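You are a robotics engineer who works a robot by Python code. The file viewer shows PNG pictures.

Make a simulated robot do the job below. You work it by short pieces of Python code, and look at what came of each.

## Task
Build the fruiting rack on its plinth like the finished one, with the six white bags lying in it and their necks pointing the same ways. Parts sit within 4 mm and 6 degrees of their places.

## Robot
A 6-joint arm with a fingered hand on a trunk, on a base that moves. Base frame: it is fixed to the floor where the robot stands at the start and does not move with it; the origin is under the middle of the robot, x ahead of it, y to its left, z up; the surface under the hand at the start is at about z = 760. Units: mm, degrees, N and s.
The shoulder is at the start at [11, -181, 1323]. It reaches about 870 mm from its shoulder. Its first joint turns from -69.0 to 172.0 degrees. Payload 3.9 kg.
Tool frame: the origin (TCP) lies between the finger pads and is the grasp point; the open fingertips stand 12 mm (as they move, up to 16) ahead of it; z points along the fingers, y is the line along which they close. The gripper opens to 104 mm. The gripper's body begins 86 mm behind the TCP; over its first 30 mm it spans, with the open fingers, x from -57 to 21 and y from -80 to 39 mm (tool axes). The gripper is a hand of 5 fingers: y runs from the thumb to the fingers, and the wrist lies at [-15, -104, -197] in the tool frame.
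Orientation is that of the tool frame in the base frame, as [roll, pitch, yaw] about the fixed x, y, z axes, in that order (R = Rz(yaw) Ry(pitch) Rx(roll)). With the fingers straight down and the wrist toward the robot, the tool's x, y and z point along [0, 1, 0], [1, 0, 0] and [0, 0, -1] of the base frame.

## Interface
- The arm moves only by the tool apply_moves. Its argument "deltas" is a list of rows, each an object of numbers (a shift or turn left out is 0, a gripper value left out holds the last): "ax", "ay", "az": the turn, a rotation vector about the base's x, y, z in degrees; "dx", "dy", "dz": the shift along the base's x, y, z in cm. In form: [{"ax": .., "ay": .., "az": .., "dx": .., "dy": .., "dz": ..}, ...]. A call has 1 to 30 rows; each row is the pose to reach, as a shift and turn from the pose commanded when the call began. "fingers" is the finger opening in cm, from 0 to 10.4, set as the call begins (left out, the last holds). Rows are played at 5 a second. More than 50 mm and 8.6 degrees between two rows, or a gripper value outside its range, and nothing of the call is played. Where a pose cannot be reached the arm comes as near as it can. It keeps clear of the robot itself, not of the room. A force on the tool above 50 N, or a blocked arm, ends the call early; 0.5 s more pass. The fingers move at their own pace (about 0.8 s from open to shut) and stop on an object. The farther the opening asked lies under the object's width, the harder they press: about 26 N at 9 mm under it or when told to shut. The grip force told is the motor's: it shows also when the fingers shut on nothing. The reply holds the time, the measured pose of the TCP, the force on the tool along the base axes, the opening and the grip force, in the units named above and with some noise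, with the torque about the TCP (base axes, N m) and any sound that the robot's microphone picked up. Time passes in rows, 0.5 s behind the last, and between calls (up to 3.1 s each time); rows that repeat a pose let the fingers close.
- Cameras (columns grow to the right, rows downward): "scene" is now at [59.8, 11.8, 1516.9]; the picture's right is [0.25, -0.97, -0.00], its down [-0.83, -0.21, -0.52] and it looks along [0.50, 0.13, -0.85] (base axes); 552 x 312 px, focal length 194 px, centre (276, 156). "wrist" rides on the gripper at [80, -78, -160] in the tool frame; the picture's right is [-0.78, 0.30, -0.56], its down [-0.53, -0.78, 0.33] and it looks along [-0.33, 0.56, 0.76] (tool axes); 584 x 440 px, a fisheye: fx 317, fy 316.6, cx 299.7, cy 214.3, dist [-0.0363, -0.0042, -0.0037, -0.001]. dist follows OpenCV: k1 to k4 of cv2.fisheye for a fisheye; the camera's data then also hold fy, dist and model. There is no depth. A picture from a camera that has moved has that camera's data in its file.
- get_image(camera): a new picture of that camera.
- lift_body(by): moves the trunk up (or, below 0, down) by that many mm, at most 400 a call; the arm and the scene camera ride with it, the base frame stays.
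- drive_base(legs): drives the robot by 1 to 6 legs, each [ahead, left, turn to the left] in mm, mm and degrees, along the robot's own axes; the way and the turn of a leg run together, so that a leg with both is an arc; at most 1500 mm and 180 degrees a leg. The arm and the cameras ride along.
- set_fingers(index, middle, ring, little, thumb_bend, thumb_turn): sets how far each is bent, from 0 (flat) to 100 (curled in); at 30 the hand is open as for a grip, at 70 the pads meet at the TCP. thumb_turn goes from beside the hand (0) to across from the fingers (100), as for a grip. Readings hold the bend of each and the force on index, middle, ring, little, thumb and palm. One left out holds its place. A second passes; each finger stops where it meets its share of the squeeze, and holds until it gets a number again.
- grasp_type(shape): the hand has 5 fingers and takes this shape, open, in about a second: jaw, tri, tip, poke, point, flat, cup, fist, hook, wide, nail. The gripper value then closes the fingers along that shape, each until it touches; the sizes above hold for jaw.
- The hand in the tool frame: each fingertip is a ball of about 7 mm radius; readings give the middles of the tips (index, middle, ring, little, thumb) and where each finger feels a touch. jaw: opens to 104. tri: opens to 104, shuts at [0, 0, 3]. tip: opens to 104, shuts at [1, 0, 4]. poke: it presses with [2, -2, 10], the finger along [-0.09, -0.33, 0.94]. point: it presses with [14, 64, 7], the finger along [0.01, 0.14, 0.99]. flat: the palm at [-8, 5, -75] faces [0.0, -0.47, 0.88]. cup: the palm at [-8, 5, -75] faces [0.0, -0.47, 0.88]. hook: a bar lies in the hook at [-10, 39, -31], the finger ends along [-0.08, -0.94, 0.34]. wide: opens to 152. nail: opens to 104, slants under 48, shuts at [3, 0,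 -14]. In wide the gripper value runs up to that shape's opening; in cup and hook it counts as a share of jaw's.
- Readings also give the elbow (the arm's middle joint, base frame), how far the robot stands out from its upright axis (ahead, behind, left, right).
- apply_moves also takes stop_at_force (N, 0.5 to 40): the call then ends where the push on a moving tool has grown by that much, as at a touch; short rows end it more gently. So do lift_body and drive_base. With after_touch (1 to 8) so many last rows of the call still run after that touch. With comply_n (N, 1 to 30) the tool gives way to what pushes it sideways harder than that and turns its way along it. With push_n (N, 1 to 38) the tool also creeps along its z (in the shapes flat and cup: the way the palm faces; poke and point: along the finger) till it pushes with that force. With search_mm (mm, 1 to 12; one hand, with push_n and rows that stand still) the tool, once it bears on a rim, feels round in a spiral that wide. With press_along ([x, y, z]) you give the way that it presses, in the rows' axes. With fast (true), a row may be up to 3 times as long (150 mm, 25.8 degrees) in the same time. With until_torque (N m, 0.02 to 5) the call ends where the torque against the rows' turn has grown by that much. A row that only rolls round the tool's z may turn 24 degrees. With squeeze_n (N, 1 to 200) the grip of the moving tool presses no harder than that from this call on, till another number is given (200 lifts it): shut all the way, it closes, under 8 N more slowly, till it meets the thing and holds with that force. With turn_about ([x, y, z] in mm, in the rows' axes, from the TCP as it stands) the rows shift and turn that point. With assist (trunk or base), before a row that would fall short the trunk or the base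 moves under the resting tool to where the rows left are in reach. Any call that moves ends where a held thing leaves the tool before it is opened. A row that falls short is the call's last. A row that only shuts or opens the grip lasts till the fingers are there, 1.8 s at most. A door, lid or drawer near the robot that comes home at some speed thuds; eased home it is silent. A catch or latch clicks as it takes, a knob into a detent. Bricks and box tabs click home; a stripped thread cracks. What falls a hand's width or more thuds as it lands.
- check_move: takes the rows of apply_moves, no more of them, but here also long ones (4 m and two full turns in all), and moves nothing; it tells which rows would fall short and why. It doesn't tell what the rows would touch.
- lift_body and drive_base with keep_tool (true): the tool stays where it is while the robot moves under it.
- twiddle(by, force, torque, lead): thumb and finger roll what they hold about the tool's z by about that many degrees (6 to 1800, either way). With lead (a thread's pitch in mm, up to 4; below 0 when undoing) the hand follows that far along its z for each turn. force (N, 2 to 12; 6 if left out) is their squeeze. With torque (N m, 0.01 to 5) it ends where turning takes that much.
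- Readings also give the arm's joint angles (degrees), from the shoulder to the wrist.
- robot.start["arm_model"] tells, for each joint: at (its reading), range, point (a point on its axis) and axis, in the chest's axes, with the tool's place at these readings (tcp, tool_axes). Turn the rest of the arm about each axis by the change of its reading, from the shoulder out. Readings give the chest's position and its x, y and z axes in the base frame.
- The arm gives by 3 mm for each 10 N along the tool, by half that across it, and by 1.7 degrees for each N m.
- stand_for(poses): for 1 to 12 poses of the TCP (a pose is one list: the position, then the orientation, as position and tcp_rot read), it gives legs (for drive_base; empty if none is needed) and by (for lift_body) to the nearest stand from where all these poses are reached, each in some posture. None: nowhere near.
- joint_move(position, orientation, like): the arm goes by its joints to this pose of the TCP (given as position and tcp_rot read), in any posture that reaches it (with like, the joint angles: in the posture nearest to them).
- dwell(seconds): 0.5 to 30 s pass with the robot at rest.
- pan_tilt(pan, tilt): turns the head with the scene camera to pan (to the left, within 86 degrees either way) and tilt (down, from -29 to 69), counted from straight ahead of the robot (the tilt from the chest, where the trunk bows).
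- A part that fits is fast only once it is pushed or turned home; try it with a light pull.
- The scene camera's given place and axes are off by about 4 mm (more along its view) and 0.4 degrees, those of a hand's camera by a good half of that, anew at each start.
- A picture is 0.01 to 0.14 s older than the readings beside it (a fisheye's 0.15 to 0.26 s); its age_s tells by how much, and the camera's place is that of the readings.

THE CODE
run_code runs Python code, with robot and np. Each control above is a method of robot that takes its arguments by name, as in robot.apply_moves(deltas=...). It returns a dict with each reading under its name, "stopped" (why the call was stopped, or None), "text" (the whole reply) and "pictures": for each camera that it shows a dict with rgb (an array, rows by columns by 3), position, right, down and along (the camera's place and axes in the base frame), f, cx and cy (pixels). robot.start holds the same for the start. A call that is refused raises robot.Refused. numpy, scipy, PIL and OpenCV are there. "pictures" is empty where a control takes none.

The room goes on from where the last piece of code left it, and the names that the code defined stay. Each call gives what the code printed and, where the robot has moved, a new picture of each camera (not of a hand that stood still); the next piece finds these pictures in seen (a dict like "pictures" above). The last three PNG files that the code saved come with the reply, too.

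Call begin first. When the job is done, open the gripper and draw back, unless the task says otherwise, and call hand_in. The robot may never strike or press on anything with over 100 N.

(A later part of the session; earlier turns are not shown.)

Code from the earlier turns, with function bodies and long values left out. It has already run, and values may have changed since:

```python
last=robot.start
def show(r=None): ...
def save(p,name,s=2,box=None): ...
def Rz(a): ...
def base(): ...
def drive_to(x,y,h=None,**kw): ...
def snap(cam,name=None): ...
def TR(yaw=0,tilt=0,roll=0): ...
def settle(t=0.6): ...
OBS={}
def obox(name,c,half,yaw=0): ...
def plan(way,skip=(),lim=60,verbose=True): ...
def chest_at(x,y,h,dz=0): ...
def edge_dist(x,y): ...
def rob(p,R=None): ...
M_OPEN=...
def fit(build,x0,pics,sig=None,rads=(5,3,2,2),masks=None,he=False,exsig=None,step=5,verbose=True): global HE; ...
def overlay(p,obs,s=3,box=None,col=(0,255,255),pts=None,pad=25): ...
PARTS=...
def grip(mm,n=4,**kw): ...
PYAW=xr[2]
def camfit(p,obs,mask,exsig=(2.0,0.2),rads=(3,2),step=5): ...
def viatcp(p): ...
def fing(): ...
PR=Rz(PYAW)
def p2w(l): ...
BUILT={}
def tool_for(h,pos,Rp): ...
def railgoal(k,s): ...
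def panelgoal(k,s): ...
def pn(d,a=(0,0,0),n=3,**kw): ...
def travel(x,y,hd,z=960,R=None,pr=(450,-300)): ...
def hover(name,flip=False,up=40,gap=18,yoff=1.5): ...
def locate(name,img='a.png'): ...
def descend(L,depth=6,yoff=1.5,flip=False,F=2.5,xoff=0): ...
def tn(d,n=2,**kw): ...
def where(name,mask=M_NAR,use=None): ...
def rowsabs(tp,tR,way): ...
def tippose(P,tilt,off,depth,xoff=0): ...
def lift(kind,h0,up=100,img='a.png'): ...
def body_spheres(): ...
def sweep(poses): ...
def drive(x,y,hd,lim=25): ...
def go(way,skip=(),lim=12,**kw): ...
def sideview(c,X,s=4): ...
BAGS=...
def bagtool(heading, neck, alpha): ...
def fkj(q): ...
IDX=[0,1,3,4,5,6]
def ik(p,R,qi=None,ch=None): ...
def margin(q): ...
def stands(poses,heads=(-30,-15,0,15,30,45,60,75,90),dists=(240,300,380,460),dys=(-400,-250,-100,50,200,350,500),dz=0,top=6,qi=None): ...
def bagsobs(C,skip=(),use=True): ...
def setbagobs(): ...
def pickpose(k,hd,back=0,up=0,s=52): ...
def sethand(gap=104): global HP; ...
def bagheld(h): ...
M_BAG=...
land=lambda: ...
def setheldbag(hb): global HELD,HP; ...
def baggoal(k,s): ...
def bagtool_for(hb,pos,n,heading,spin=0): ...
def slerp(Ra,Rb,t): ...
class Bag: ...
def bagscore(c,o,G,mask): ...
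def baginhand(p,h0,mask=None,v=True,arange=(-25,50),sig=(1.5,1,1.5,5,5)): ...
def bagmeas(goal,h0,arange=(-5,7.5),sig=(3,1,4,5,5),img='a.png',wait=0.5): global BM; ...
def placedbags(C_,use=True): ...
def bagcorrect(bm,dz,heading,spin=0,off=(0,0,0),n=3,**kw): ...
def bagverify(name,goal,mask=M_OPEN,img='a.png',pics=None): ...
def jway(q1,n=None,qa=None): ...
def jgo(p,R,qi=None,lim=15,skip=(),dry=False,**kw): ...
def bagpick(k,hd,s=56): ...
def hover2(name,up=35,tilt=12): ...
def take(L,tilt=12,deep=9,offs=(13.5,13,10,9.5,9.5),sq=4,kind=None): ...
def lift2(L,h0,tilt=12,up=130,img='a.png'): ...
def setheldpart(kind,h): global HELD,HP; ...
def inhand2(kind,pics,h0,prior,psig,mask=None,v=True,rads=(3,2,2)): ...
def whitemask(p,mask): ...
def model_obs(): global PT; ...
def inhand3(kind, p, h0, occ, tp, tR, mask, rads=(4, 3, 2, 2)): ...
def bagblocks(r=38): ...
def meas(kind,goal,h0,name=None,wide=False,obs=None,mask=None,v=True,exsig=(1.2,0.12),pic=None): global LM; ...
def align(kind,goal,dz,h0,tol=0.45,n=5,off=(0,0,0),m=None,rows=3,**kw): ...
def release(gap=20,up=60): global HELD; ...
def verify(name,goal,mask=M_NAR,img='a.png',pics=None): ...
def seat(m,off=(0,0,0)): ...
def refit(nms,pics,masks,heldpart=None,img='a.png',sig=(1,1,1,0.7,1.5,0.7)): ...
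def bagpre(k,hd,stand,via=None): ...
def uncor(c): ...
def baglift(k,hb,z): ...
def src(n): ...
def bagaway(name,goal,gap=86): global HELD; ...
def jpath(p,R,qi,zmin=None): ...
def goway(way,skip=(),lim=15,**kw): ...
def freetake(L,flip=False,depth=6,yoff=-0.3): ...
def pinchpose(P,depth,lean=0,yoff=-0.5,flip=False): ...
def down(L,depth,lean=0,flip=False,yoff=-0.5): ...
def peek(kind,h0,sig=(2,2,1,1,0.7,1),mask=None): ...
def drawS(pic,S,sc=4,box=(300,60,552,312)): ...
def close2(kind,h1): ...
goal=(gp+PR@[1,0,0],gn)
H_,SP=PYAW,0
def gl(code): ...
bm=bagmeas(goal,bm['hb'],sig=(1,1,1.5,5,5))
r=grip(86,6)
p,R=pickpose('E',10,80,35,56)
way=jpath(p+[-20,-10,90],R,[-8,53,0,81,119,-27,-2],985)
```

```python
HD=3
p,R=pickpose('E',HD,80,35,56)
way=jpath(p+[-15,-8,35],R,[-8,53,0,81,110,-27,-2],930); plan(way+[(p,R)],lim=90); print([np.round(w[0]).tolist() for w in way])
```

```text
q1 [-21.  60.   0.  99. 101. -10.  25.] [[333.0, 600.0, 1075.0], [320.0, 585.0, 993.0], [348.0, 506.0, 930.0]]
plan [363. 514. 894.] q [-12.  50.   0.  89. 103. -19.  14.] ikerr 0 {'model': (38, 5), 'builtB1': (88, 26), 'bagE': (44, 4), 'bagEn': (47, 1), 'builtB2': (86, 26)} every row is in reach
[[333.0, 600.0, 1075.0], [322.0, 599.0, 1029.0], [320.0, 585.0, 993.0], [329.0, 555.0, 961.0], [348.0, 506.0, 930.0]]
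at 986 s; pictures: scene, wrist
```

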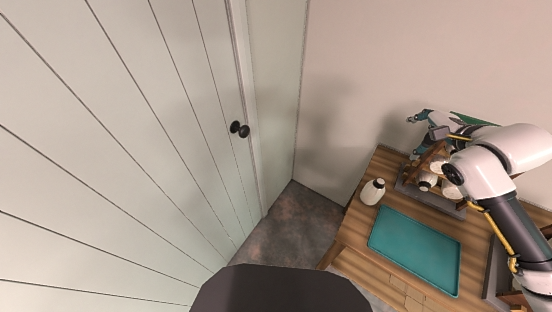

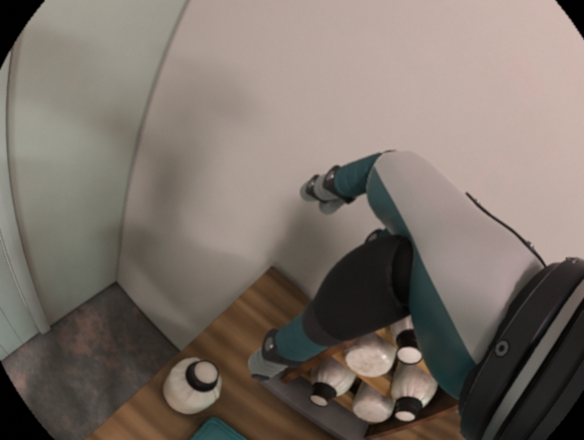

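```python
HD=8
p,R=pickpose('E',HD,80,35,56)
way=jpath(p+[-8,-5,28],R,[-8,53,0,81,110,-27,-2],922); goway(way,lim=25); show()
p_,R_=pickpose('E',HD,80,35,56); go((p_,R_)); settle()
pb=snap('wrist'); c=camfit(viatcp(pb),model_obs(),M_OPEN,exsig=(1,0.1),step=8); pc=uncor(c)
bb=lambda x:[Bag(np.array(BAGS['E'])+[x[0],x[1],50],[0,0,1],c['position'])]
x,_=fit(bb,np.zeros(2),[pc],sig=[3,3],masks=[M_OPEN],rads=(7,4,3,2),step=2,verbose=False); print('shift',x)
BAGS['E'][0]+=x[0]; BAGS['E'][1]+=x[1]
save(overlay(c,bagsobs(c['position']),2,(0,0,584,440)),'a.png',1); show()
```

```text
q1 [-12.  57.   0.  89. 116. -22.   5.] [[338.0, 595.0, 1077.0], [326.0, 587.0, 998.0], [342.0, 547.0, 947.0]]
plan [361. 510. 922.] q [-12.  57.   0.  89. 116. -22.   6.] ikerr 0 {'model': (38, 5), 'bagE': (57, 1), 'bagEn': (38, 1)} every row is in reach
t 989.4 pos [361.0, 508.4, 922.7] rot [-179.9, -60.2, 97.6] F [-0.6, -0.1, 0.2] T [0.02, 0.01, 0.03] gap 99.4 ff 0.1 [0.0, 0.0, 0.0, 0.1, 0.1, 0.0] stop None
   q [-13.7, 58.1, 0.0, 91.2, 115.2, -20.6, 7.4] elbow [21.9, 196.0, 1149.5] base [-258.3, 570.2, 36.9] trunk [-425.0, 32.0]
plan [369. 515. 894.] q [ -7.  51.   0.  83. 113. -27.   2.] ikerr 0 {'model': (30, 5), 'bagE': (44, 4), 'bagEn': (57, 0)} every row is in reach
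shift [-0.28 -0.29]
t 990.9 pos [368.0, 515.5, 892.2] rot [179.8, -59.7, 98.7] F [0.2, 0.6, 0.5] T [0.01, -0.01, 0.0] gap 99.4 ff 0.0 [0.0, 0.0, 0.0, 0.0, 0.0, 0.0] stop None
   q [-7.5, 51.0, 0.0, 83.9, 111.6, -26.8, 2.8] elbow [17.9, 224.6, 1114.9] base [-258.3, 570.2, 36.9] trunk [-425.0, 32.0]
at 991 s; pictures: scene, wrist, a.png
```

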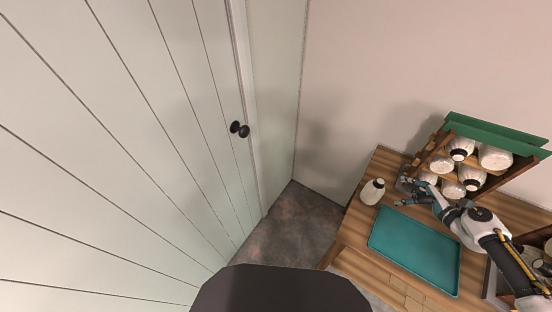

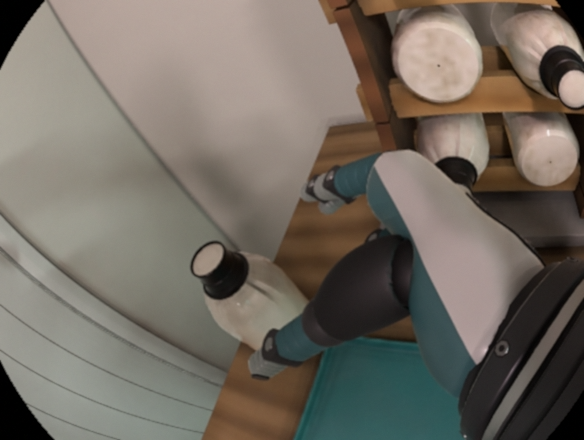

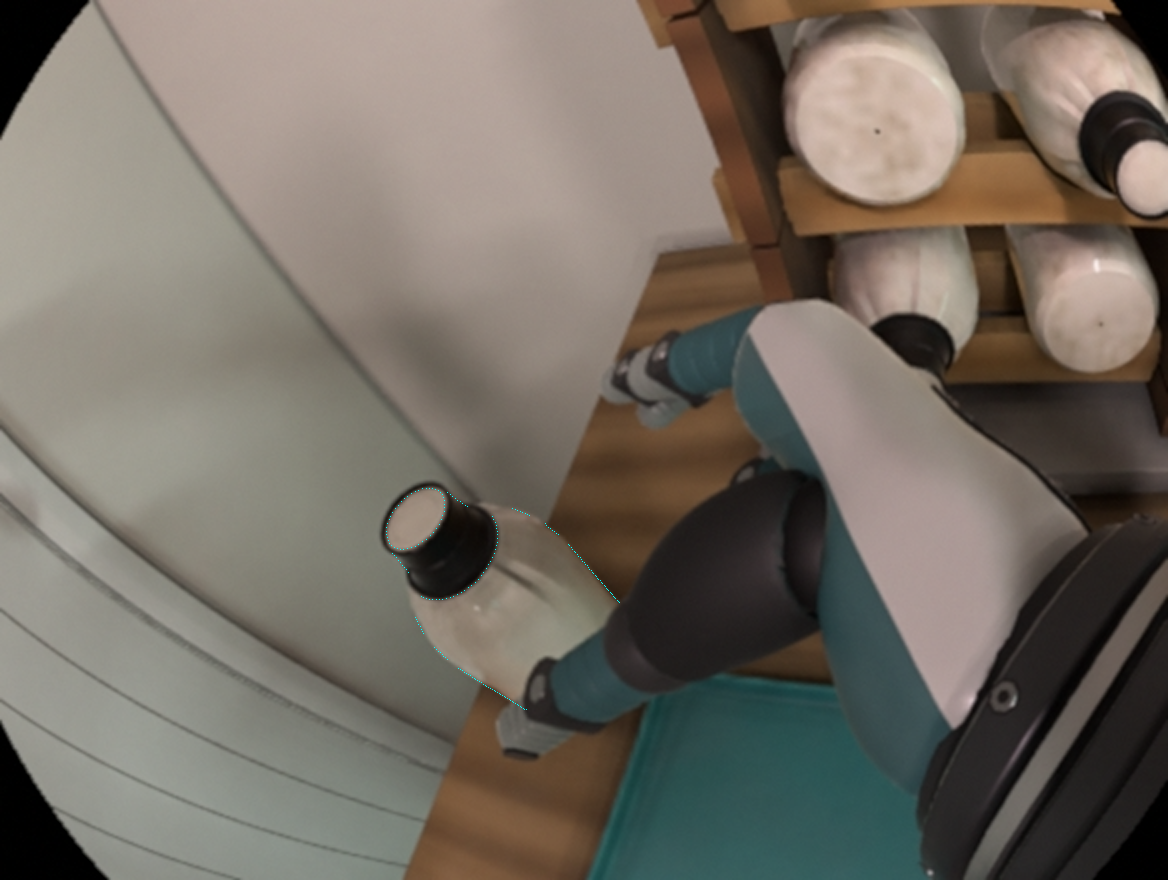

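```python
hb,im=bagpick('E',HD)
hb=baglift('E',hb,900); show()
```

```text
plan [357. 583. 819.] q [  4.  34.   0.  70. 100. -31.  -5.] ikerr 0 {'table': (33, 7), 'model': (31, 6)} every row is in reach
[42.0, 46.0, 100.0, 100.0, 40.0, 99.0] {'gap': 75.2, 'ff': 10.0, 'f': [0.0, 6.1, 0.0, 0.0, 6.0, 0.0], 'F': [-0.2, -0.1, 0.3], 'T': [0.02, -0.05, 0.0], 'tips': [[8.0, 42.3, 4.2], [-8.7, 38.8, 4.4], [-25.3, -5.6, -65.6], [-36.8, -5.7, -69.6], [0.4, -43.5, 3.4]]} [None, [-8.4, 34.4, 4.4], None, None, [-1.0, -37.9, 3.8]]
[46.0, 46.0, 100.0, 100.0, 41.0, 99.0] {'gap': 67.9, 'ff': 8.0, 'f': [3.5, 5.2, 0.0, 0.0, 8.1, 0.0], 'F': [-0.5, 0.5, -0.8], 'T': [0.0, -0.04, -0.01], 'tips': [[8.3, 37.1, 5.2], [-7.9, 37.1, 4.2], [-25.3, -5.6, -65.6], [-36.8, -5.7, -69.6], [-1.1, -43.8, 3.1]]} [[7.1, 33.8, 3.7], [-7.9, 32.7, 5.5], None, None, [-1.1, -39.4, 2.5]]
bag in hand [-7.   -1.32  6.53 58.98 -0.51] [np.float64(11.4), np.float64(11.3), np.float64(11.3), np.float64(10.5)]
{'gap': 67.9, 'ff': 8.4, 'f': [3.4, 4.6, 0.0, 0.0, 8.0, 0.1], 'F': [-0.6, 0.1, -2.7], 'T': [0.02, 0.0, -0.02], 'tips': [[6.8, 37.6, 5.6], [-8.7, 38.3, 4.4], [-25.3, -5.6, -65.6], [-36.8, -5.7, -69.6], [-0.3, -43.7, 2.8]]}
bag in hand [-7.62 -2.25  5.59 58.67  0.39] [np.float64(11.4), np.float64(11.4), np.float64(9.8), np.float64(9.8)]
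plan [351. 569. 900.] q [ -7.  43.   0.  92.  86. -25.  23.] ikerr 0 {'model': (46, 6)} every row is in reach
t 1003.0 pos [348.5, 567.1, 899.8] rot [-179.8, -60.1, 97.7] F [-0.7, 0.1, -3.3] T [-0.01, -0.03, -0.02] gap 67.8 ff 8.4 [3.5, 4.7, 0.0, 0.1, 8.1, 0.1] stop None
   q [-8.1, 43.3, 0.0, 93.6, 84.5, -24.5, 24.9] elbow [-2.8, 241.7, 1078.0] base [-258.3, 570.2, 36.9] trunk [-425.0, 32.0]
at 1003 s; pictures: scene, wrist, a.png
```

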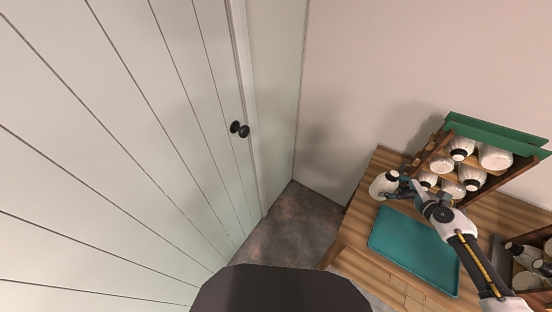

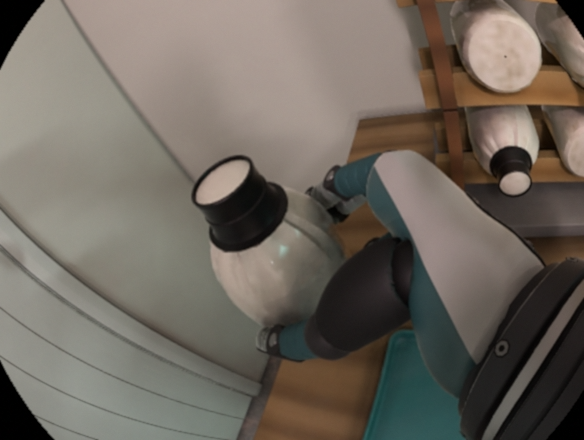

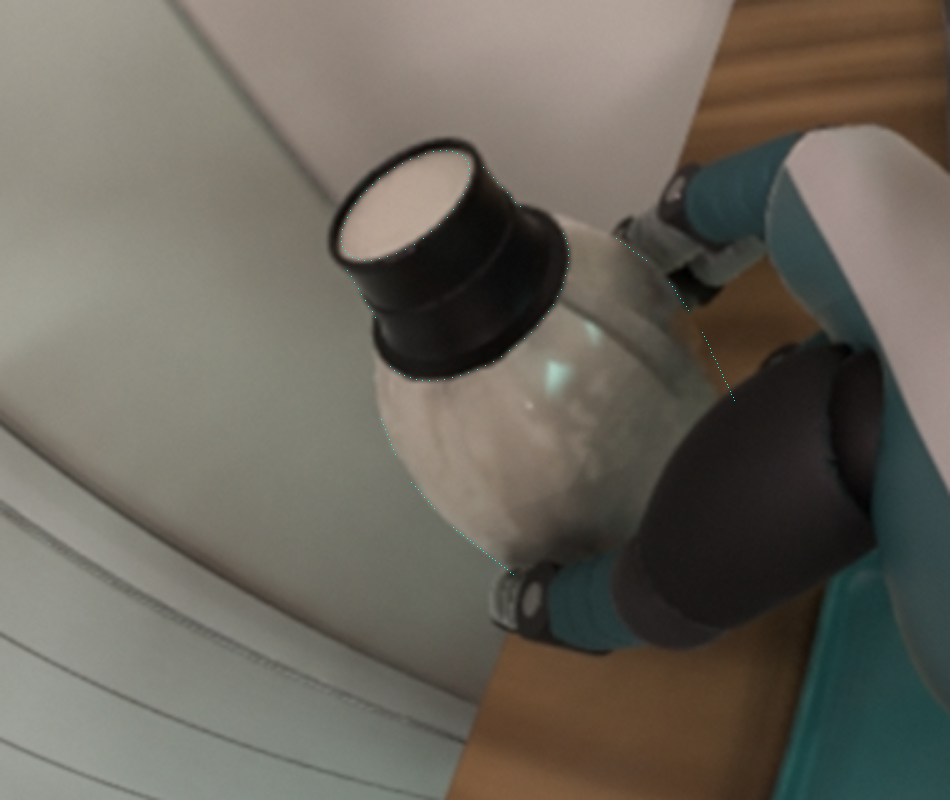

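```python
r=drive_to(-340,550); settle(0.5); b=base(); print(b,fing())
pm,_=rob((530,-350,1150),TR(0)); hdm=b[2]-5
pm_,Rm_=bagtool_for(hb,pm,Rz(hdm)[:,1],hdm,-13)
way=jpath(pm_,Rm_,[34,31,0,100,-2,-100,-4],905); plan(way,lim=90); print([np.round(w[0]).tolist() for w in way])
```

```text
[-330.6  549.8   36.9] {'gap': 67.8, 'ff': 8.0, 'f': [3.4, 4.7, 0.1, 0.0, 8.0, 0.0], 'F': [0.7, 0.1, -3.1], 'T': [-0.01, -0.03, -0.01], 'tips': [[6.8, 37.6, 5.6], [-8.7, 38.3, 4.4], [-25.3, -5.6, -65.6], [-36.8, -5.7, -69.6], [0.3, -44.8, 3.1]]}
q1 [  48.    2.    0.   89.  -26. -109.  -25.] [[271.0, 578.0, 905.0], [297.0, 610.0, 914.0], [329.0, 619.0, 959.0], [337.0, 611.0, 1043.0], [300.0, 597.0, 1150.0]]
plan [ 300.  597. 1150.] q [  48.    2.    0.   89.  -26. -109.  -25.] ikerr 0 {'table': (69, 19), 'model': (83, 19)} every row is in reach
[[271.0, 578.0, 905.0], [282.0, 597.0, 905.0], [297.0, 610.0, 914.0], [314.0, 617.0, 932.0], [329.0, 619.0, 959.0], [337.0, 616.0, 997.0], [337.0, 611.0, 1043.0], [326.0, 604.0, 1095.0], [300.0, 597.0, 1150.0]]
at 1005 s; pictures: scene, wrist
```

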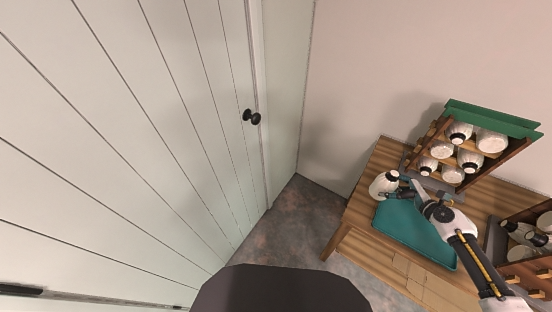

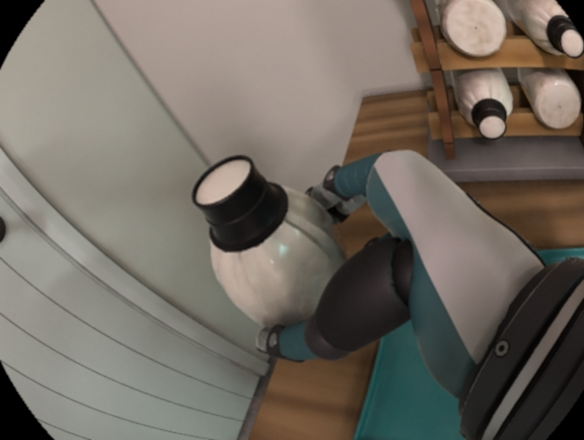

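```python
goal=gp,gn=baggoal(2,-1)[:2]; goal=(gp+PR@[1,0,0],gn); gp=goal[0]; H_,SP=180+PYAW,-13
ps=[bagtool_for(hb,gp+[0,0,dz],gn,H_,SP) for dz in (110,0)]
def score(q): return min(margin(q),(88-q[1])*1.5,abs(q[5])*1.5)
out=[]
for hd in range(55,111,10):
    for x_ in range(-300,0,40):
        for y_ in range(-520,-60,50):
            if edge_dist(x_,y_)<240: continue
            ch=chest_at(x_,y_,hd,0); Q=[]; q=np.array([13,70,0,100,100,-76,-94.])
            for p,R in ps:
                q,e=ik(p,R,q,ch)
                if e>1: break
                Q.append(q)
            else: out.append((min(score(q) for q in Q),(x_,y_,hd),[np.round(q[IDX]).astype(int).tolist() for q in Q]))
out.sort(key=lambda a:-a[0])
for o in out[:10]: print(round(o[0]),o[1:])
```

```text
30 ((-20, -420, 95), [[21, 68, 112, 89, -82, -75], [8, 61, 110, 80, -73, -82]])
29 ((-20, -520, 105), [[27, 66, 95, 84, -86, -81], [15, 61, 93, 80, -74, -87]])
28 ((-60, -520, 105), [[27, 69, 89, 88, -85, -87], [15, 65, 86, 86, -73, -94]])
27 ((-100, -520, 105), [[30, 70, 81, 89, -87, -94], [18, 66, 78, 88, -75, -101]])
23 ((-140, -70, 55), [[21, 70, 120, 111, -92, -100], [7, 62, 118, 98, -87, -109]])
23 ((-140, -520, 105), [[36, 68, 71, 86, -92, -102], [23, 65, 69, 88, -80, -109]])
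23 ((-180, -420, 95), [[27, 73, 82, 97, -89, -102], [15, 68, 80, 95, -78, -110]])
22 ((-220, -320, 85), [[25, 74, 87, 102, -91, -106], [13, 69, 85, 98, -81, -114]])
21 ((-140, -170, 65), [[24, 65, 116, 103, -94, -94], [10, 58, 114, 92, -87, -103]])
20 ((-100, -270, 75), [[26, 59, 115, 94, -95, -85], [12, 54, 113, 84, -86, -95]])
at 1005 s; pictures: none, as the robot has not moved
```

```python
ST=(-50,-385,90)
ph,Rh=bagtool_for(hb,gp+[0,0,118],gn,H_,SP)
qh,e=ik(ph,Rh,[21,68,0,112,89,-82,-75],chest_at(*ST,0)); print(np.round(qh),e,edge_dist(*ST[:2]))
way=jway(qh); print([np.round(w[0]).tolist() for w in way])
way=[(np.array([w[0][0],w[0][1],max(w[0][2],905+15*i)]),w[1]) for i,w in enumerate(way)]
plan(way,lim=120)
print([round(float(np.degrees(np.arcsin((w[1]@bagheld(hb)[1])[2])))) for w in way])
```

```text
[ 24.  66.   0. 112.  91. -87. -78.] 0.003573324350861891 302.303430913896
[[266.0, 567.0, 934.0], [266.0, 574.0, 964.0], [267.0, 575.0, 994.0], [267.0, 570.0, 1024.0], [269.0, 560.0, 1054.0], [271.0, 547.0, 1086.0], [273.0, 531.0, 1119.0], [273.0, 513.0, 1153.0]]
plan [ 273.  513. 1153.] q [ 24.  66.   0. 112.  91. -87. -78.] ikerr 0 {'table': (78, 19)} every row is in reach
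[78, 64, 51, 37, 25, 14, 6, 0]
at 1005 s; pictures: scene, wrist
```

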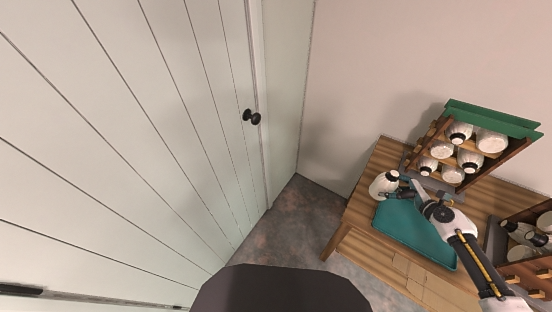

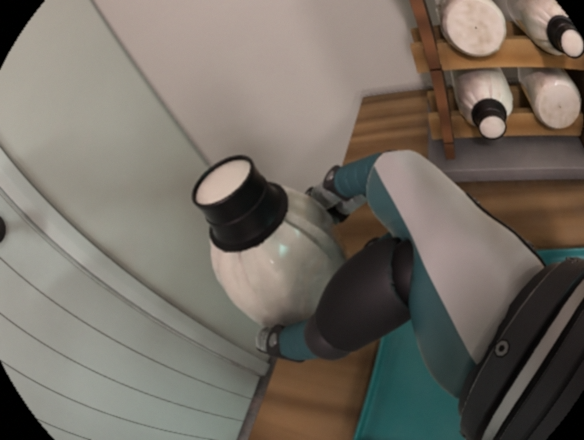

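```python
goway(way,lim=30,step=22,astep=5); settle(0.5); show(); hb,im=baginhand(snap('wrist'),hb,arange=(-7.5,7.5),sig=(1,1,1,5,5)); setheldbag(hb)
b=base()
for o in ([(-250,-385,b[2]),(-250,-385,90),ST],[(-250,-200,b[2]),(-250,-200,90),(-50,-385,90)]):
    print(o,{k:v for k,v in sweep(o).items() if v[0]<120})
```

```text
plan [ 273.  513. 1153.] q [ 24.  66.   0. 112.  91. -87. -78.] ikerr 0 {} every row is in reach
t 1013.3 pos [271.3, 513.2, 1153.7] rot [-164.5, 29.8, -134.0] F [0.2, 0.1, -3.6] T [-0.01, 0.0, 0.03] gap 67.8 ff 7.8 [4.0, 4.4, 0.1, 0.0, 7.6, 0.1] stop None
   q [24.5, 65.3, 0.0, 113.4, 90.1, -87.9, -76.4] elbow [33.2, 217.6, 1210.3] base [-330.6, 549.8, 36.9] trunk [-425.0, 32.0]
bag in hand [-6.74 -2.55  5.24 57.73  1.53] [np.float64(12.0), np.float64(11.9), np.float64(11.8), np.float64(11.8)]
[(-250, -385, np.float64(36.9)), (-250, -385, 90), (-50, -385, 90)] {'shelf2': (61, 30), 'builtP1': (113, 19), 'builtR2': (95, 19), 'builtB2': (37, 19)}
[(-250, -200, np.float64(36.9)), (-250, -200, 90), (-50, -385, 90)] {'builtP1': (113, 19), 'builtR2': (95, 19), 'builtB2': (37, 19)}
at 1013 s; pictures: scene, wrist
```

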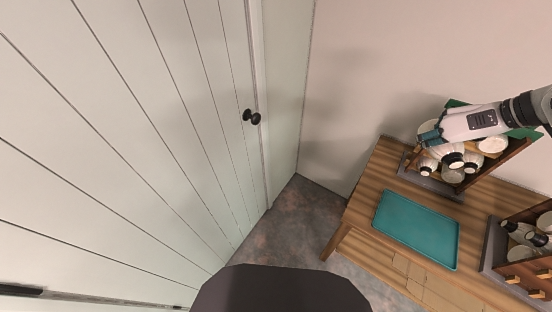

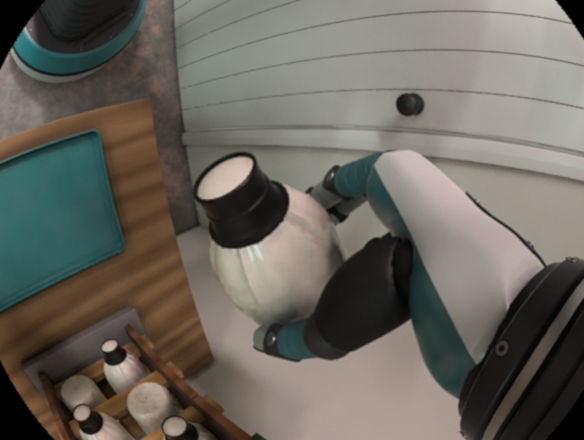

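```python
r=drive_to(-250,-200,90); assert not r['stopped']; print(fing())
r=drive_to(-50,-385); assert not r['stopped']; settle(0.5); print(base()); show()
bm=bagmeas(goal,hb,sig=(1,1,1.5,5,5))
```

```text
{'gap': 67.6, 'ff': 8.0, 'f': [3.9, 4.1, 0.0, 0.1, 7.2, 0.0], 'F': [0.0, 0.0, -2.4], 'T': [-0.01, 0.01, -0.01], 'tips': [[8.6, 38.6, 5.9], [-7.7, 38.8, 4.1], [-25.3, -5.6, -65.6], [-36.8, -5.7, -69.6], [2.3, -44.0, 2.3]]}
[ -48.  -389.2   89.7]
t 1025.3 pos [345.2, 75.7, 1152.8] rot [-164.6, 29.9, -81.0] F [-0.5, -1.2, -3.5] T [0.0, 0.03, -0.01] gap 67.6 ff 7.4 [3.9, 4.0, 0.0, 0.0, 7.3, 0.0] stop None
   q [24.5, 65.4, 0.0, 113.4, 90.2, -87.8, -76.3] elbow [437.3, -291.3, 1210.7] base [-48.0, -389.2, 89.7] trunk [-425.0, 32.0]
hb [-6.3  -2.93  5.84 56.68  1.63] | err [  5.98  -3.7  114.32] cap err [  3.34  -3.6  117.6 ] n [-0.03 -1.    0.04] F [-0.2, -1.0, -3.2] [4.0, 4.2, 0.0, 0.0, 7.3, 0.0] shift [ 1.69 -0.23 -0.71]
at 1026 s; pictures: scene, wrist, a.png
```

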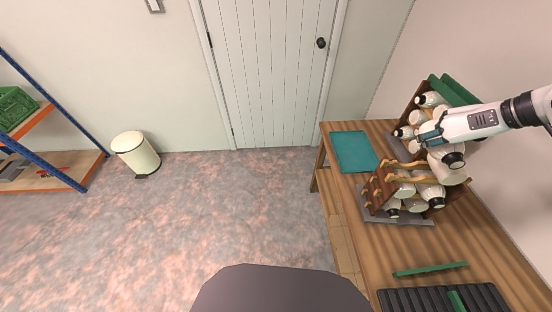

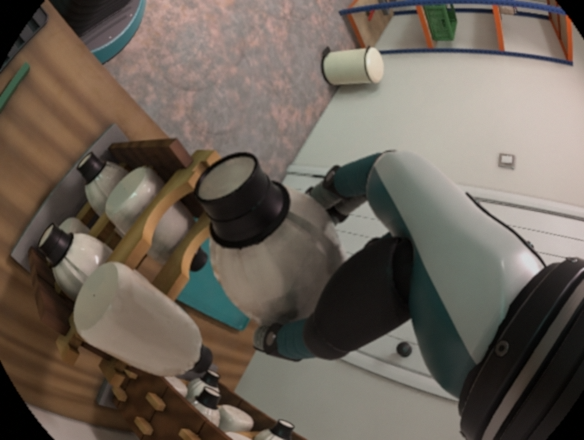

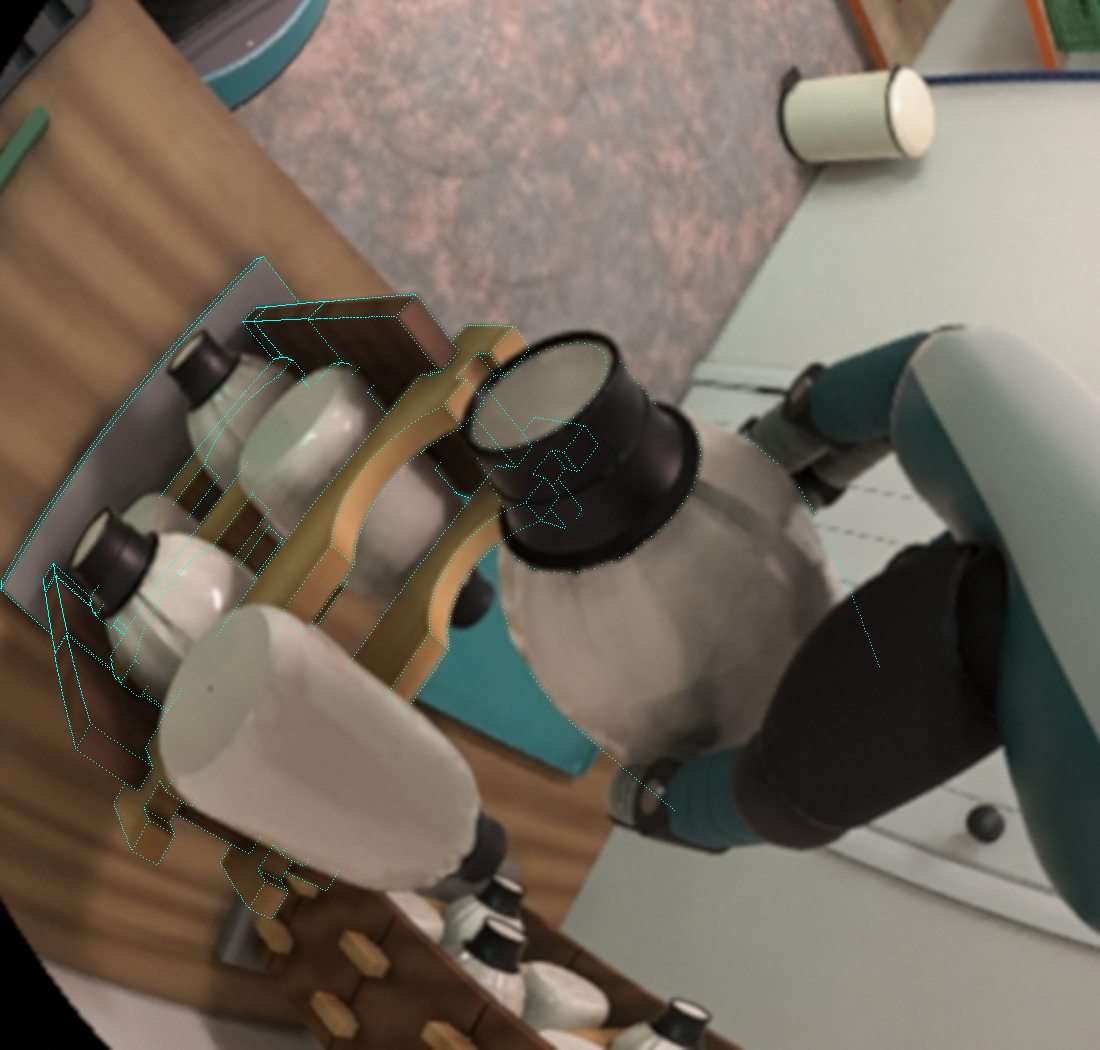

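```python
bagcorrect(bm,48,H_,SP,stop_at_force=3); bm=bagmeas(goal,bm['hb'],sig=(1,1,1.5,5,5),img=None)
bagcorrect(bm,10,H_,SP,stop_at_force=3); bm=bagmeas(goal,bm['hb'],sig=(1,1,1.5,5,5),img=None)
assert np.abs((bm['pos']-goal[0])[:2]).max()<2.5
bagcorrect(bm,-6,H_,SP,n=6,stop_at_force=2.8); bm=bagmeas(goal,bm['hb'],sig=(1,1,1.5,5,5)); show(); print(last.get('touch'))
```

```text
bagcorrect [ -5.76   3.5  -66.62] [2.14 0.36 1.71] free
hb [-6.56 -2.67  6.6  57.1   1.83] | err [-0.21  0.86 47.69] cap err [-0.74  0.86 46.76] n [-0.01 -1.   -0.01] F [0.4, 0.2, -1.9] [4.1, 4.2, 0.1, 0.0, 7.4, 0.0] shift [ 0.43 -0.09 -1.54]
bagcorrect [  0.28  -0.85 -37.58] [-0.61  0.22  0.34] free
hb [-5.97 -2.67  7.38 55.76  2.21] | err [-0.68 -0.22  8.6 ] cap err [-1.47 -0.2  10.44] n [-0.01 -1.    0.02] F [0.2, 0.0, -1.8] [4.1, 4.0, 0.0, 0.1, 7.2, 0.1] shift [-0.25 -0.52 -0.77]
bagcorrect [  0.76   0.16 -14.79] [ 1.2  -0.    0.52] stopped in row 6: the force on
hb [-6.16 -2.86  6.27 56.05  1.62] | err [-0.25 -0.51 -0.8 ] cap err [ 0.6  -0.5  -0.63] n [ 0.01 -1.    0.  ] F [-0.5, -0.4, -1.5] [4.0, 4.3, 0.0, 0.0, 7.4, 0.0] shift [ 0.38  0.01 -2.16]
t 1034.4 pos [340.3, 78.3, 1039.3] rot [-164.7, 32.7, -78.5] F [-0.5, -0.4, -1.5] T [-0.02, 0.04, -0.01] gap 67.6 ff 7.9 [4.0, 4.3, 0.0, 0.0, 7.4, 0.0] stop None
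   q [8.0, 61.6, 0.0, 111.9, 83.5, -73.2, -87.7] elbow [426.6, -325.5, 1171.6] base [-47.9, -389.2, 89.7] trunk [-425.0, 32.0]
[[6.5, 32.6, 4.5], [-7.8, 32.8, 5.5], None, None, [1.3, -38.9, 4.0]]
at 1034 s; pictures: scene, wrist, a.png
```

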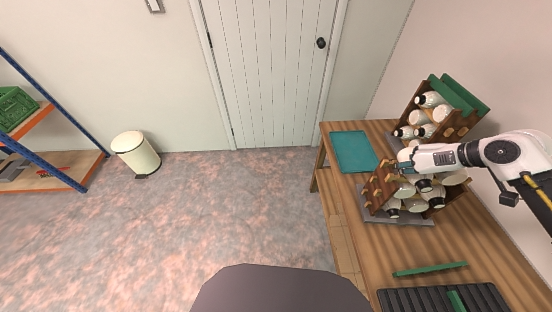

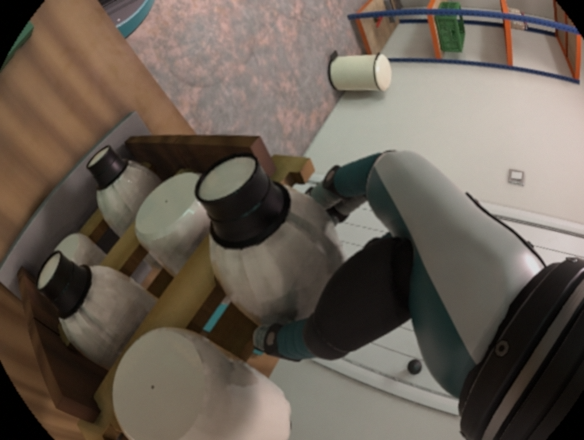

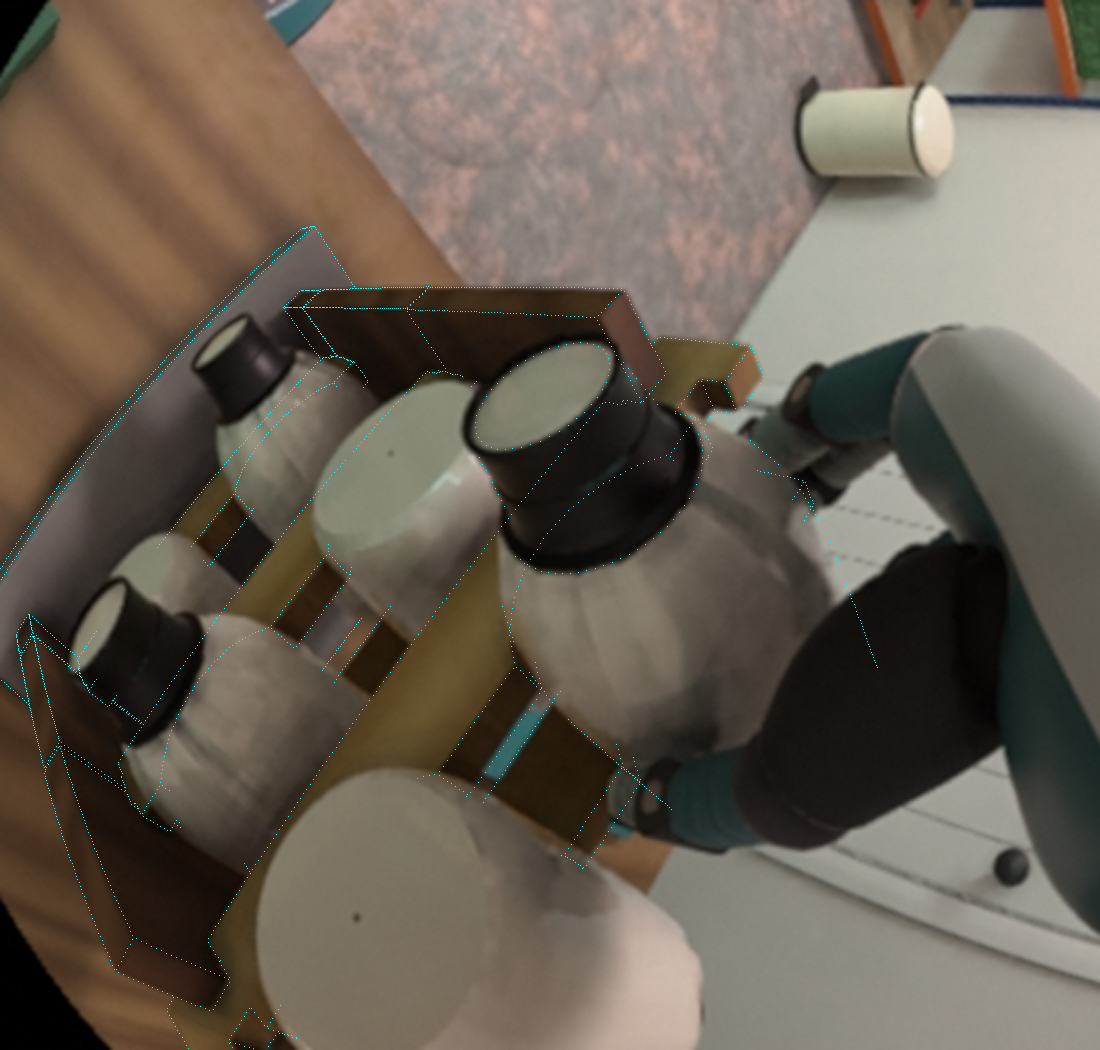

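```python
pn((0,0,-0.8),n=2); r=grip(85,6); print(fing(),r.get('touch'))
assert max(last['finger forces'])<1
bagaway('B6',goal,85); pv6=snap('wrist'); bagverify('B5',BUILT['B5'],mask=M_BAG,pics=[pv6],img='b.png'); show()
```

```text
{'gap': 86.1, 'ff': 0.1, 'f': [0.1, 0.1, 0.0, 0.0, 0.0, 0.1], 'F': [-0.4, 0.0, -0.6], 'T': [0.02, -0.03, -0.03], 'tips': [[8.9, 49.3, 4.8], [-7.6, 50.5, 3.5], [-24.9, -6.7, -54.8], [-36.1, -7.6, -62.7], [0.0, -49.7, 2.3]]} None
None {'gap': 86.1, 'ff': 0.1, 'f': [0.1, 0.1, 0.1, 0.1, 0.0, 0.0], 'F': [-0.3, -0.6, -0.1], 'T': [0.03, -0.03, -0.02], 'tips': [[8.9, 49.3, 4.8], [-7.6, 50.5, 3.5], [-24.9, -6.7, -54.8], [-36.1, -7.6, -62.7], [0.0, -49.7, 2.3]]}
bagverify B6 [-0.9  -0.59 -1.6   0.19  0.21]
bagverify B5 [ 0.07  1.42 -2.52 -0.21  0.77]
t 1040.6 pos [333.2, 53.5, 1126.9] rot [-164.7, 32.6, -78.6] F [-0.2, 0.3, 0.8] T [-0.02, 0.0, 0.01] gap 86.1 ff 0.1 [0.1, 0.0, 0.0, 0.1, 0.0, 0.1] stop None
   q [0.4, 90.5, 0.0, 118.9, 104.8, -54.1, -83.6] elbow [468.9, -347.6, 1337.1] base [-47.9, -389.2, 89.7] trunk [-435.0, 22.0]
at 1041 s; pictures: scene, wrist, a.png, b.png
```

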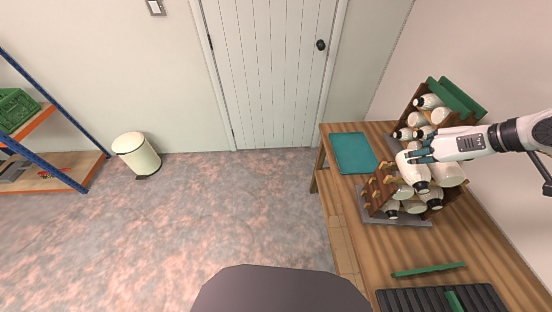

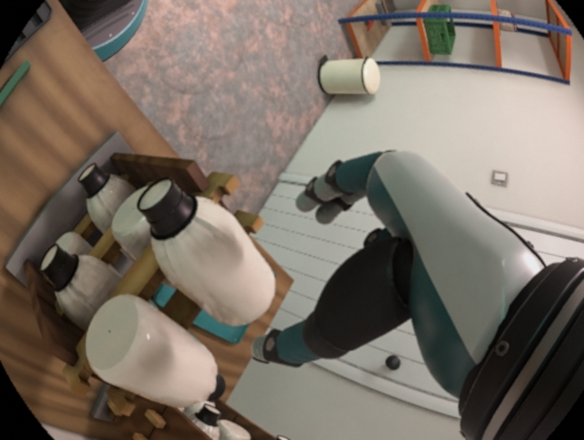

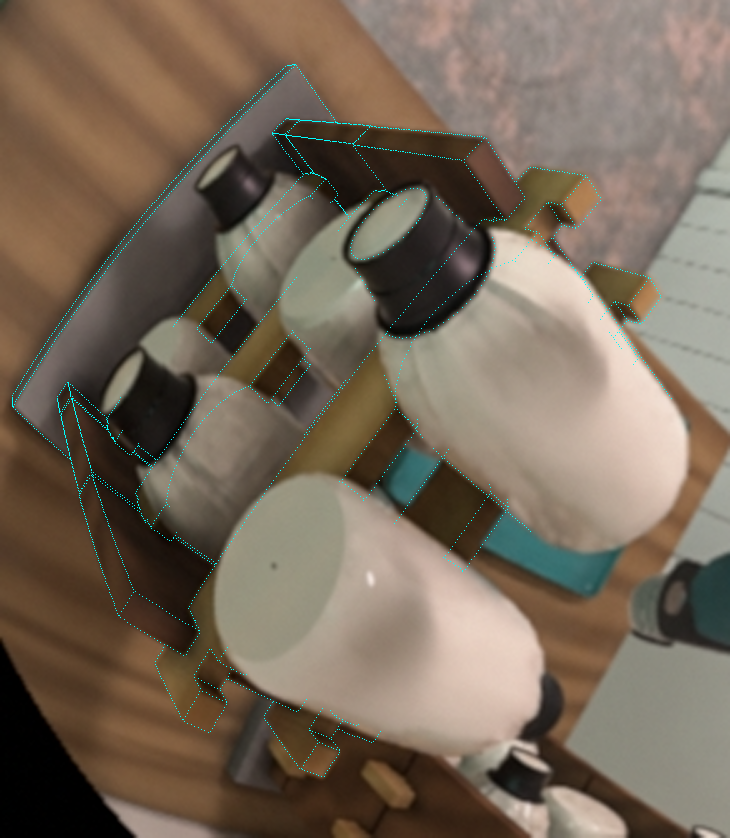

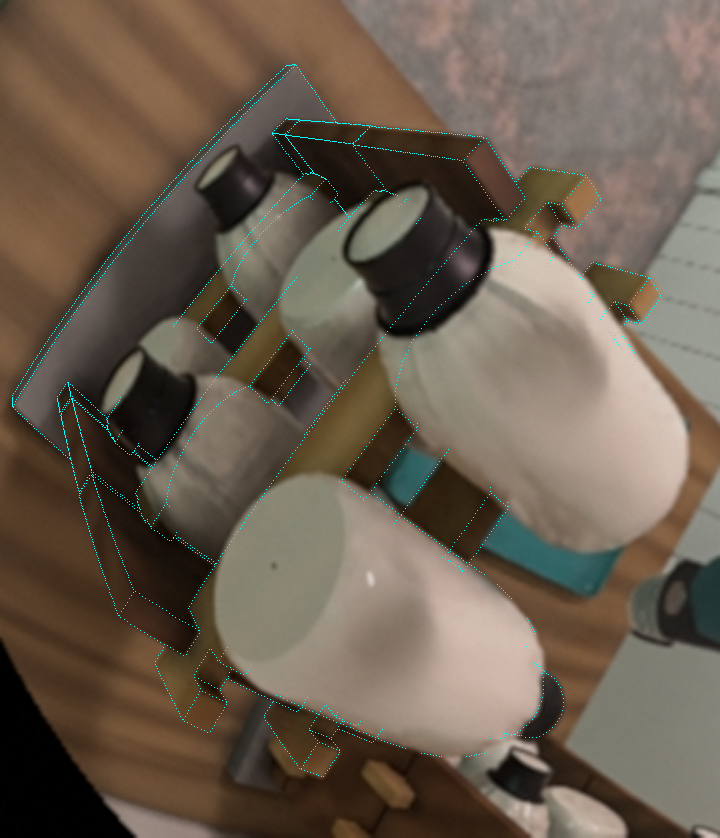

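```python
grip(18,3,squeeze_n=4); sethand(18)
w1=jway(np.array([24.5,65.4,0,113.4,90.2,-87.8,-76.3]))
qc,e=ik(*rob((520,-380,1160),TR(0,15)),[30,40,0,105,35,-85,15]); print(np.round(qc),e)
way=w1+jway(qc,qa=np.array([24.5,65.4,0,113.4,90.2,-87.8,-76.3]))
way=[(np.array([w[0][0],w[0][1],max(w[0][2],1135)]),w[1]) for w in way]
print([np.round(w[0]).tolist() for w in way]); plan(way,lim=90)
```

```text
[ 20.  47.   0. 118.  39. -79.  21.] 0.03354477412009087
[[341.0, 62.0, 1148.0], [340.0, 74.0, 1167.0], [344.0, 80.0, 1161.0], [346.0, 86.0, 1156.0], [347.0, 92.0, 1153.0], [346.0, 98.0, 1151.0], [344.0, 105.0, 1150.0], [341.0, 113.0, 1152.0], [338.0, 121.0, 1155.0], [335.0, 129.0, 1160.0]]
plan [ 335.  129. 1160.] q [ 20.  47.   0. 118.  39. -79.  21.] ikerr 0 {'builtB2': (54, 0)} every row is in reach
at 1043 s; pictures: scene, wrist
```

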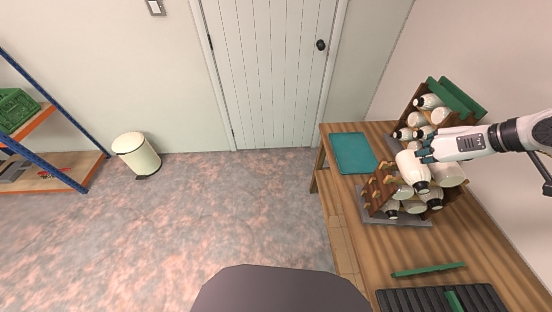

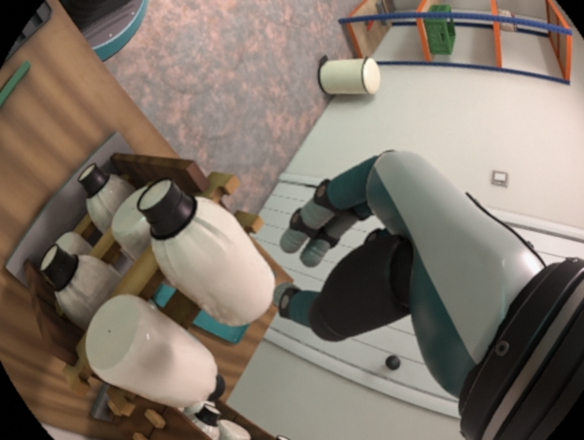

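```python
goway(way,lim=30); show()
for o in ([(-200,-150,90),(-200,-150,20),(-40,-70,20)],):
    print(o,{k:v for k,v in sweep(o).items() if v[0]<120})
for nm in ('P4','P6'):
    ps=[tippose(PARTS[nm],12,14,-35),tippose(PARTS[nm],12,7,10),(np.array(PARTS[nm][:3])+[-15,0,130],TR(7.7))]
    stands(ps,heads=(10,20,30,40),dists=(240,280,340),dys=(200,280,350,420),top=4)
for s in (1,-1):
    g=panelgoal(2,s); hp=np.array([-0.5,0,-12,2,0,0.]); ps=[tool_for(hp,g[0]+[0,0,dz],g[1]) for dz in (90,0)]; print(ps[0][0])
    stands(ps,heads=(0,10,20,30,40),dists=(240,300,380,460,540),dys=(250,300,350,400,450,500,550),top=5)
```

```text
plan [ 335.  129. 1160.] q [ 20.  47.   0. 118.  39. -79.  21.] ikerr 0 {'builtB2': (54, 0)} every row is in reach
t 1048.9 pos [333.9, 128.9, 1160.6] rot [165.1, -0.1, 179.4] F [-0.7, 0.1, 0.3] T [0.02, -0.04, -0.01] gap 19.5 ff 0.1 [0.1, 0.1, 0.1, 0.0, 0.0, 0.0] stop None
   q [21.3, 46.1, 0.0, 119.1, 38.4, -81.1, 21.1] elbow [372.7, -267.0, 1128.2] base [-47.9, -389.2, 89.7] trunk [-435.0, 22.0]
[(-200, -150, 90), (-200, -150, 20), (-40, -70, 20)] {'builtB1': (105, 27), 'builtP1': (85, 27), 'builtR2': (77, 27), 'builtB2': (32, 27)}
  47 (-35, -31, 20) [[-1, 47, 84, 38, -37, 13], [0, 42, 78, 38, -33, 8], [4, 60, 94, 49, -60, 18]]
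  44 (-44, 39, 20) [[2, 53, 73, 56, -33, -2], [4, 48, 66, 58, -30, -11], [4, 65, 83, 60, -55, 7]]
  44 (-75, -31, 20) [[11, 43, 73, 40, -40, 2], [12, 39, 67, 41, -35, -4], [19, 49, 82, 44, -67, 7]]
  43 (-126, -101, 30) [[8, 45, 72, 34, -37, 15], [9, 41, 65, 33, -32, 11], [14, 55, 81, 43, -63, 17]]
  48 (-67, -96, 30) [[-1, 48, 80, 30, -36, 25], [1, 43, 73, 29, -31, 20], [2, 62, 90, 46, -59, 27]]
  47 (-116, -176, 40) [[-2, 50, 76, 23, -36, 38], [1, 44, 69, 21, -31, 34], [-1, 66, 87, 45, -57, 36]]
  45 (-36, -26, 20) [[9, 43, 76, 40, -40, 4], [10, 40, 69, 41, -35, -2], [16, 51, 85, 45, -66, 9]]
  42 (-76, -26, 30) [[-1, 55, 71, 47, -30, 12], [2, 49, 64, 48, -27, 4], [-2, 70, 81, 59, -50, 18]]
[ 490.56   89.93 1171.79]
  37 (-314, 390, 40) [[43, 65, 61, 41, -78, 9], [27, 65, 62, 47, -65, 14]]
  37 (-247, 490, 30) [[39, 66, 66, 49, -78, 5], [24, 66, 67, 54, -65, 8]]
  35 (-240, 440, 30) [[34, 66, 77, 49, -80, 14], [19, 65, 77, 50, -67, 18]]
  34 (-173, 540, 20) [[37, 64, 76, 53, -81, 5], [22, 64, 76, 56, -67, 7]]
  34 (-179, 590, 20) [[47, 62, 61, 49, -81, -8], [32, 62, 62, 56, -68, -6]]
[ 290.58   87.39 1171.79]
  56 (-341, 587, 20) [[8, 89, 78, 82, -59, 8], [-7, 88, 78, 83, -44, 10]]
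  51 (-260, 587, 10) [[7, 88, 93, 80, -60, 14], [-4, 84, 93, 74, -48, 16]]
  40 (-179, 587, 0) [[18, 75, 104, 71, -73, 13], [5, 73, 103, 66, -60, 14]]
  40 (-267, 637, 10) [[28, 73, 80, 69, -75, -1], [13, 73, 80, 71, -61, -1]]
  38 (-347, 637, 20) [[39, 71, 60, 61, -77, -11], [22, 71, 61, 70, -62, -10]]
at 1049 s; pictures: scene, wrist
```

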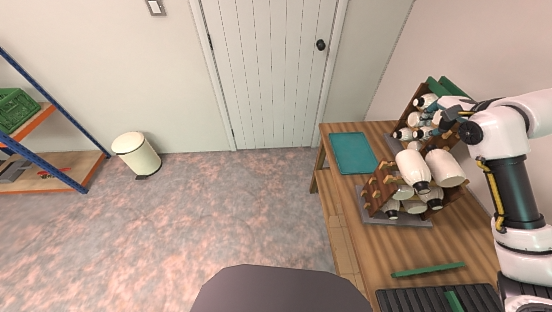

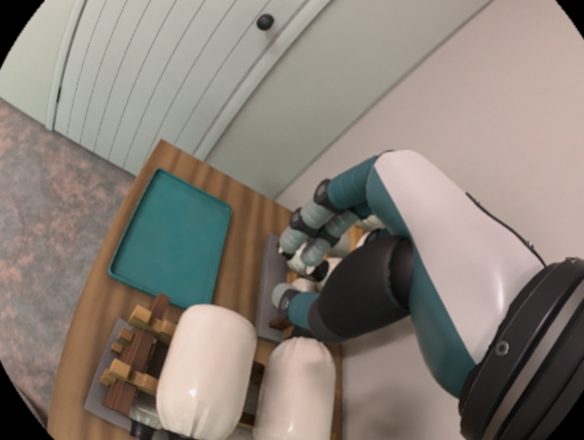

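```python
o=[(-300,-230,90),(-300,-230,20),(-45,-35,20)]
sw=sweep(o); print({k:v for k,v in sw.items() if v[0]<120}); assert min(v[0] for v in sw.values())>45
r=drive_to(-300,-230,20); assert not r['stopped']; r=drive_to(-45,-35); assert not r['stopped']; settle(0.5); print(base())
for n_ in ('P4','P6'): del OBS[n_]
L=hover2('P4'); show()
```

```text
{'builtB2': (71, 4)}
[-45.5 -33.7  20.7]
plan [ 596. -381.  894.] q [  0.  46.   0.  82.  37. -36.  12.] ikerr 17 {} would fall short: row 3, 4, 5, 6, 7, 8 (row 3: the arm can't take that pose from this posture; short by 20.0 mm and 1.0 degrees; another posture of the arm reaches the last pose; with assist the robot looks for a place from which the rows are in reach)
Traceback (most recent call last):
  File "code195", line 5, in <module>
    L=hover2('P4'); show()
  File "code85", line 7, in hover2
    go([([p[0],p[1],max(p0[2]-30,p[2])],R),(p,R)],skip=('table','panels'),lim=10); return locate(name)
    ~~^^^^^^^^^^^^^^^^^^^^^^^^^^^^^^^^^^^^^^^^^^^^^^^^^^^^^^^^^^^^^^^^^^^^^^^^^^^
  File "code58", line 29, in go
    w,em,t=plan(way,skip=skip); assert min(v[0] for v in w.values())>lim and t.startswith('every'),'no go'
                                       ^^^^^^^^^^^^^^^^^^^^^^^^^^^^^^^^^^^^^^^^^^^^^^^^^^^^^^^^^^^
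AssertionError: no go
at 1058 s; pictures: scene, wrist
```

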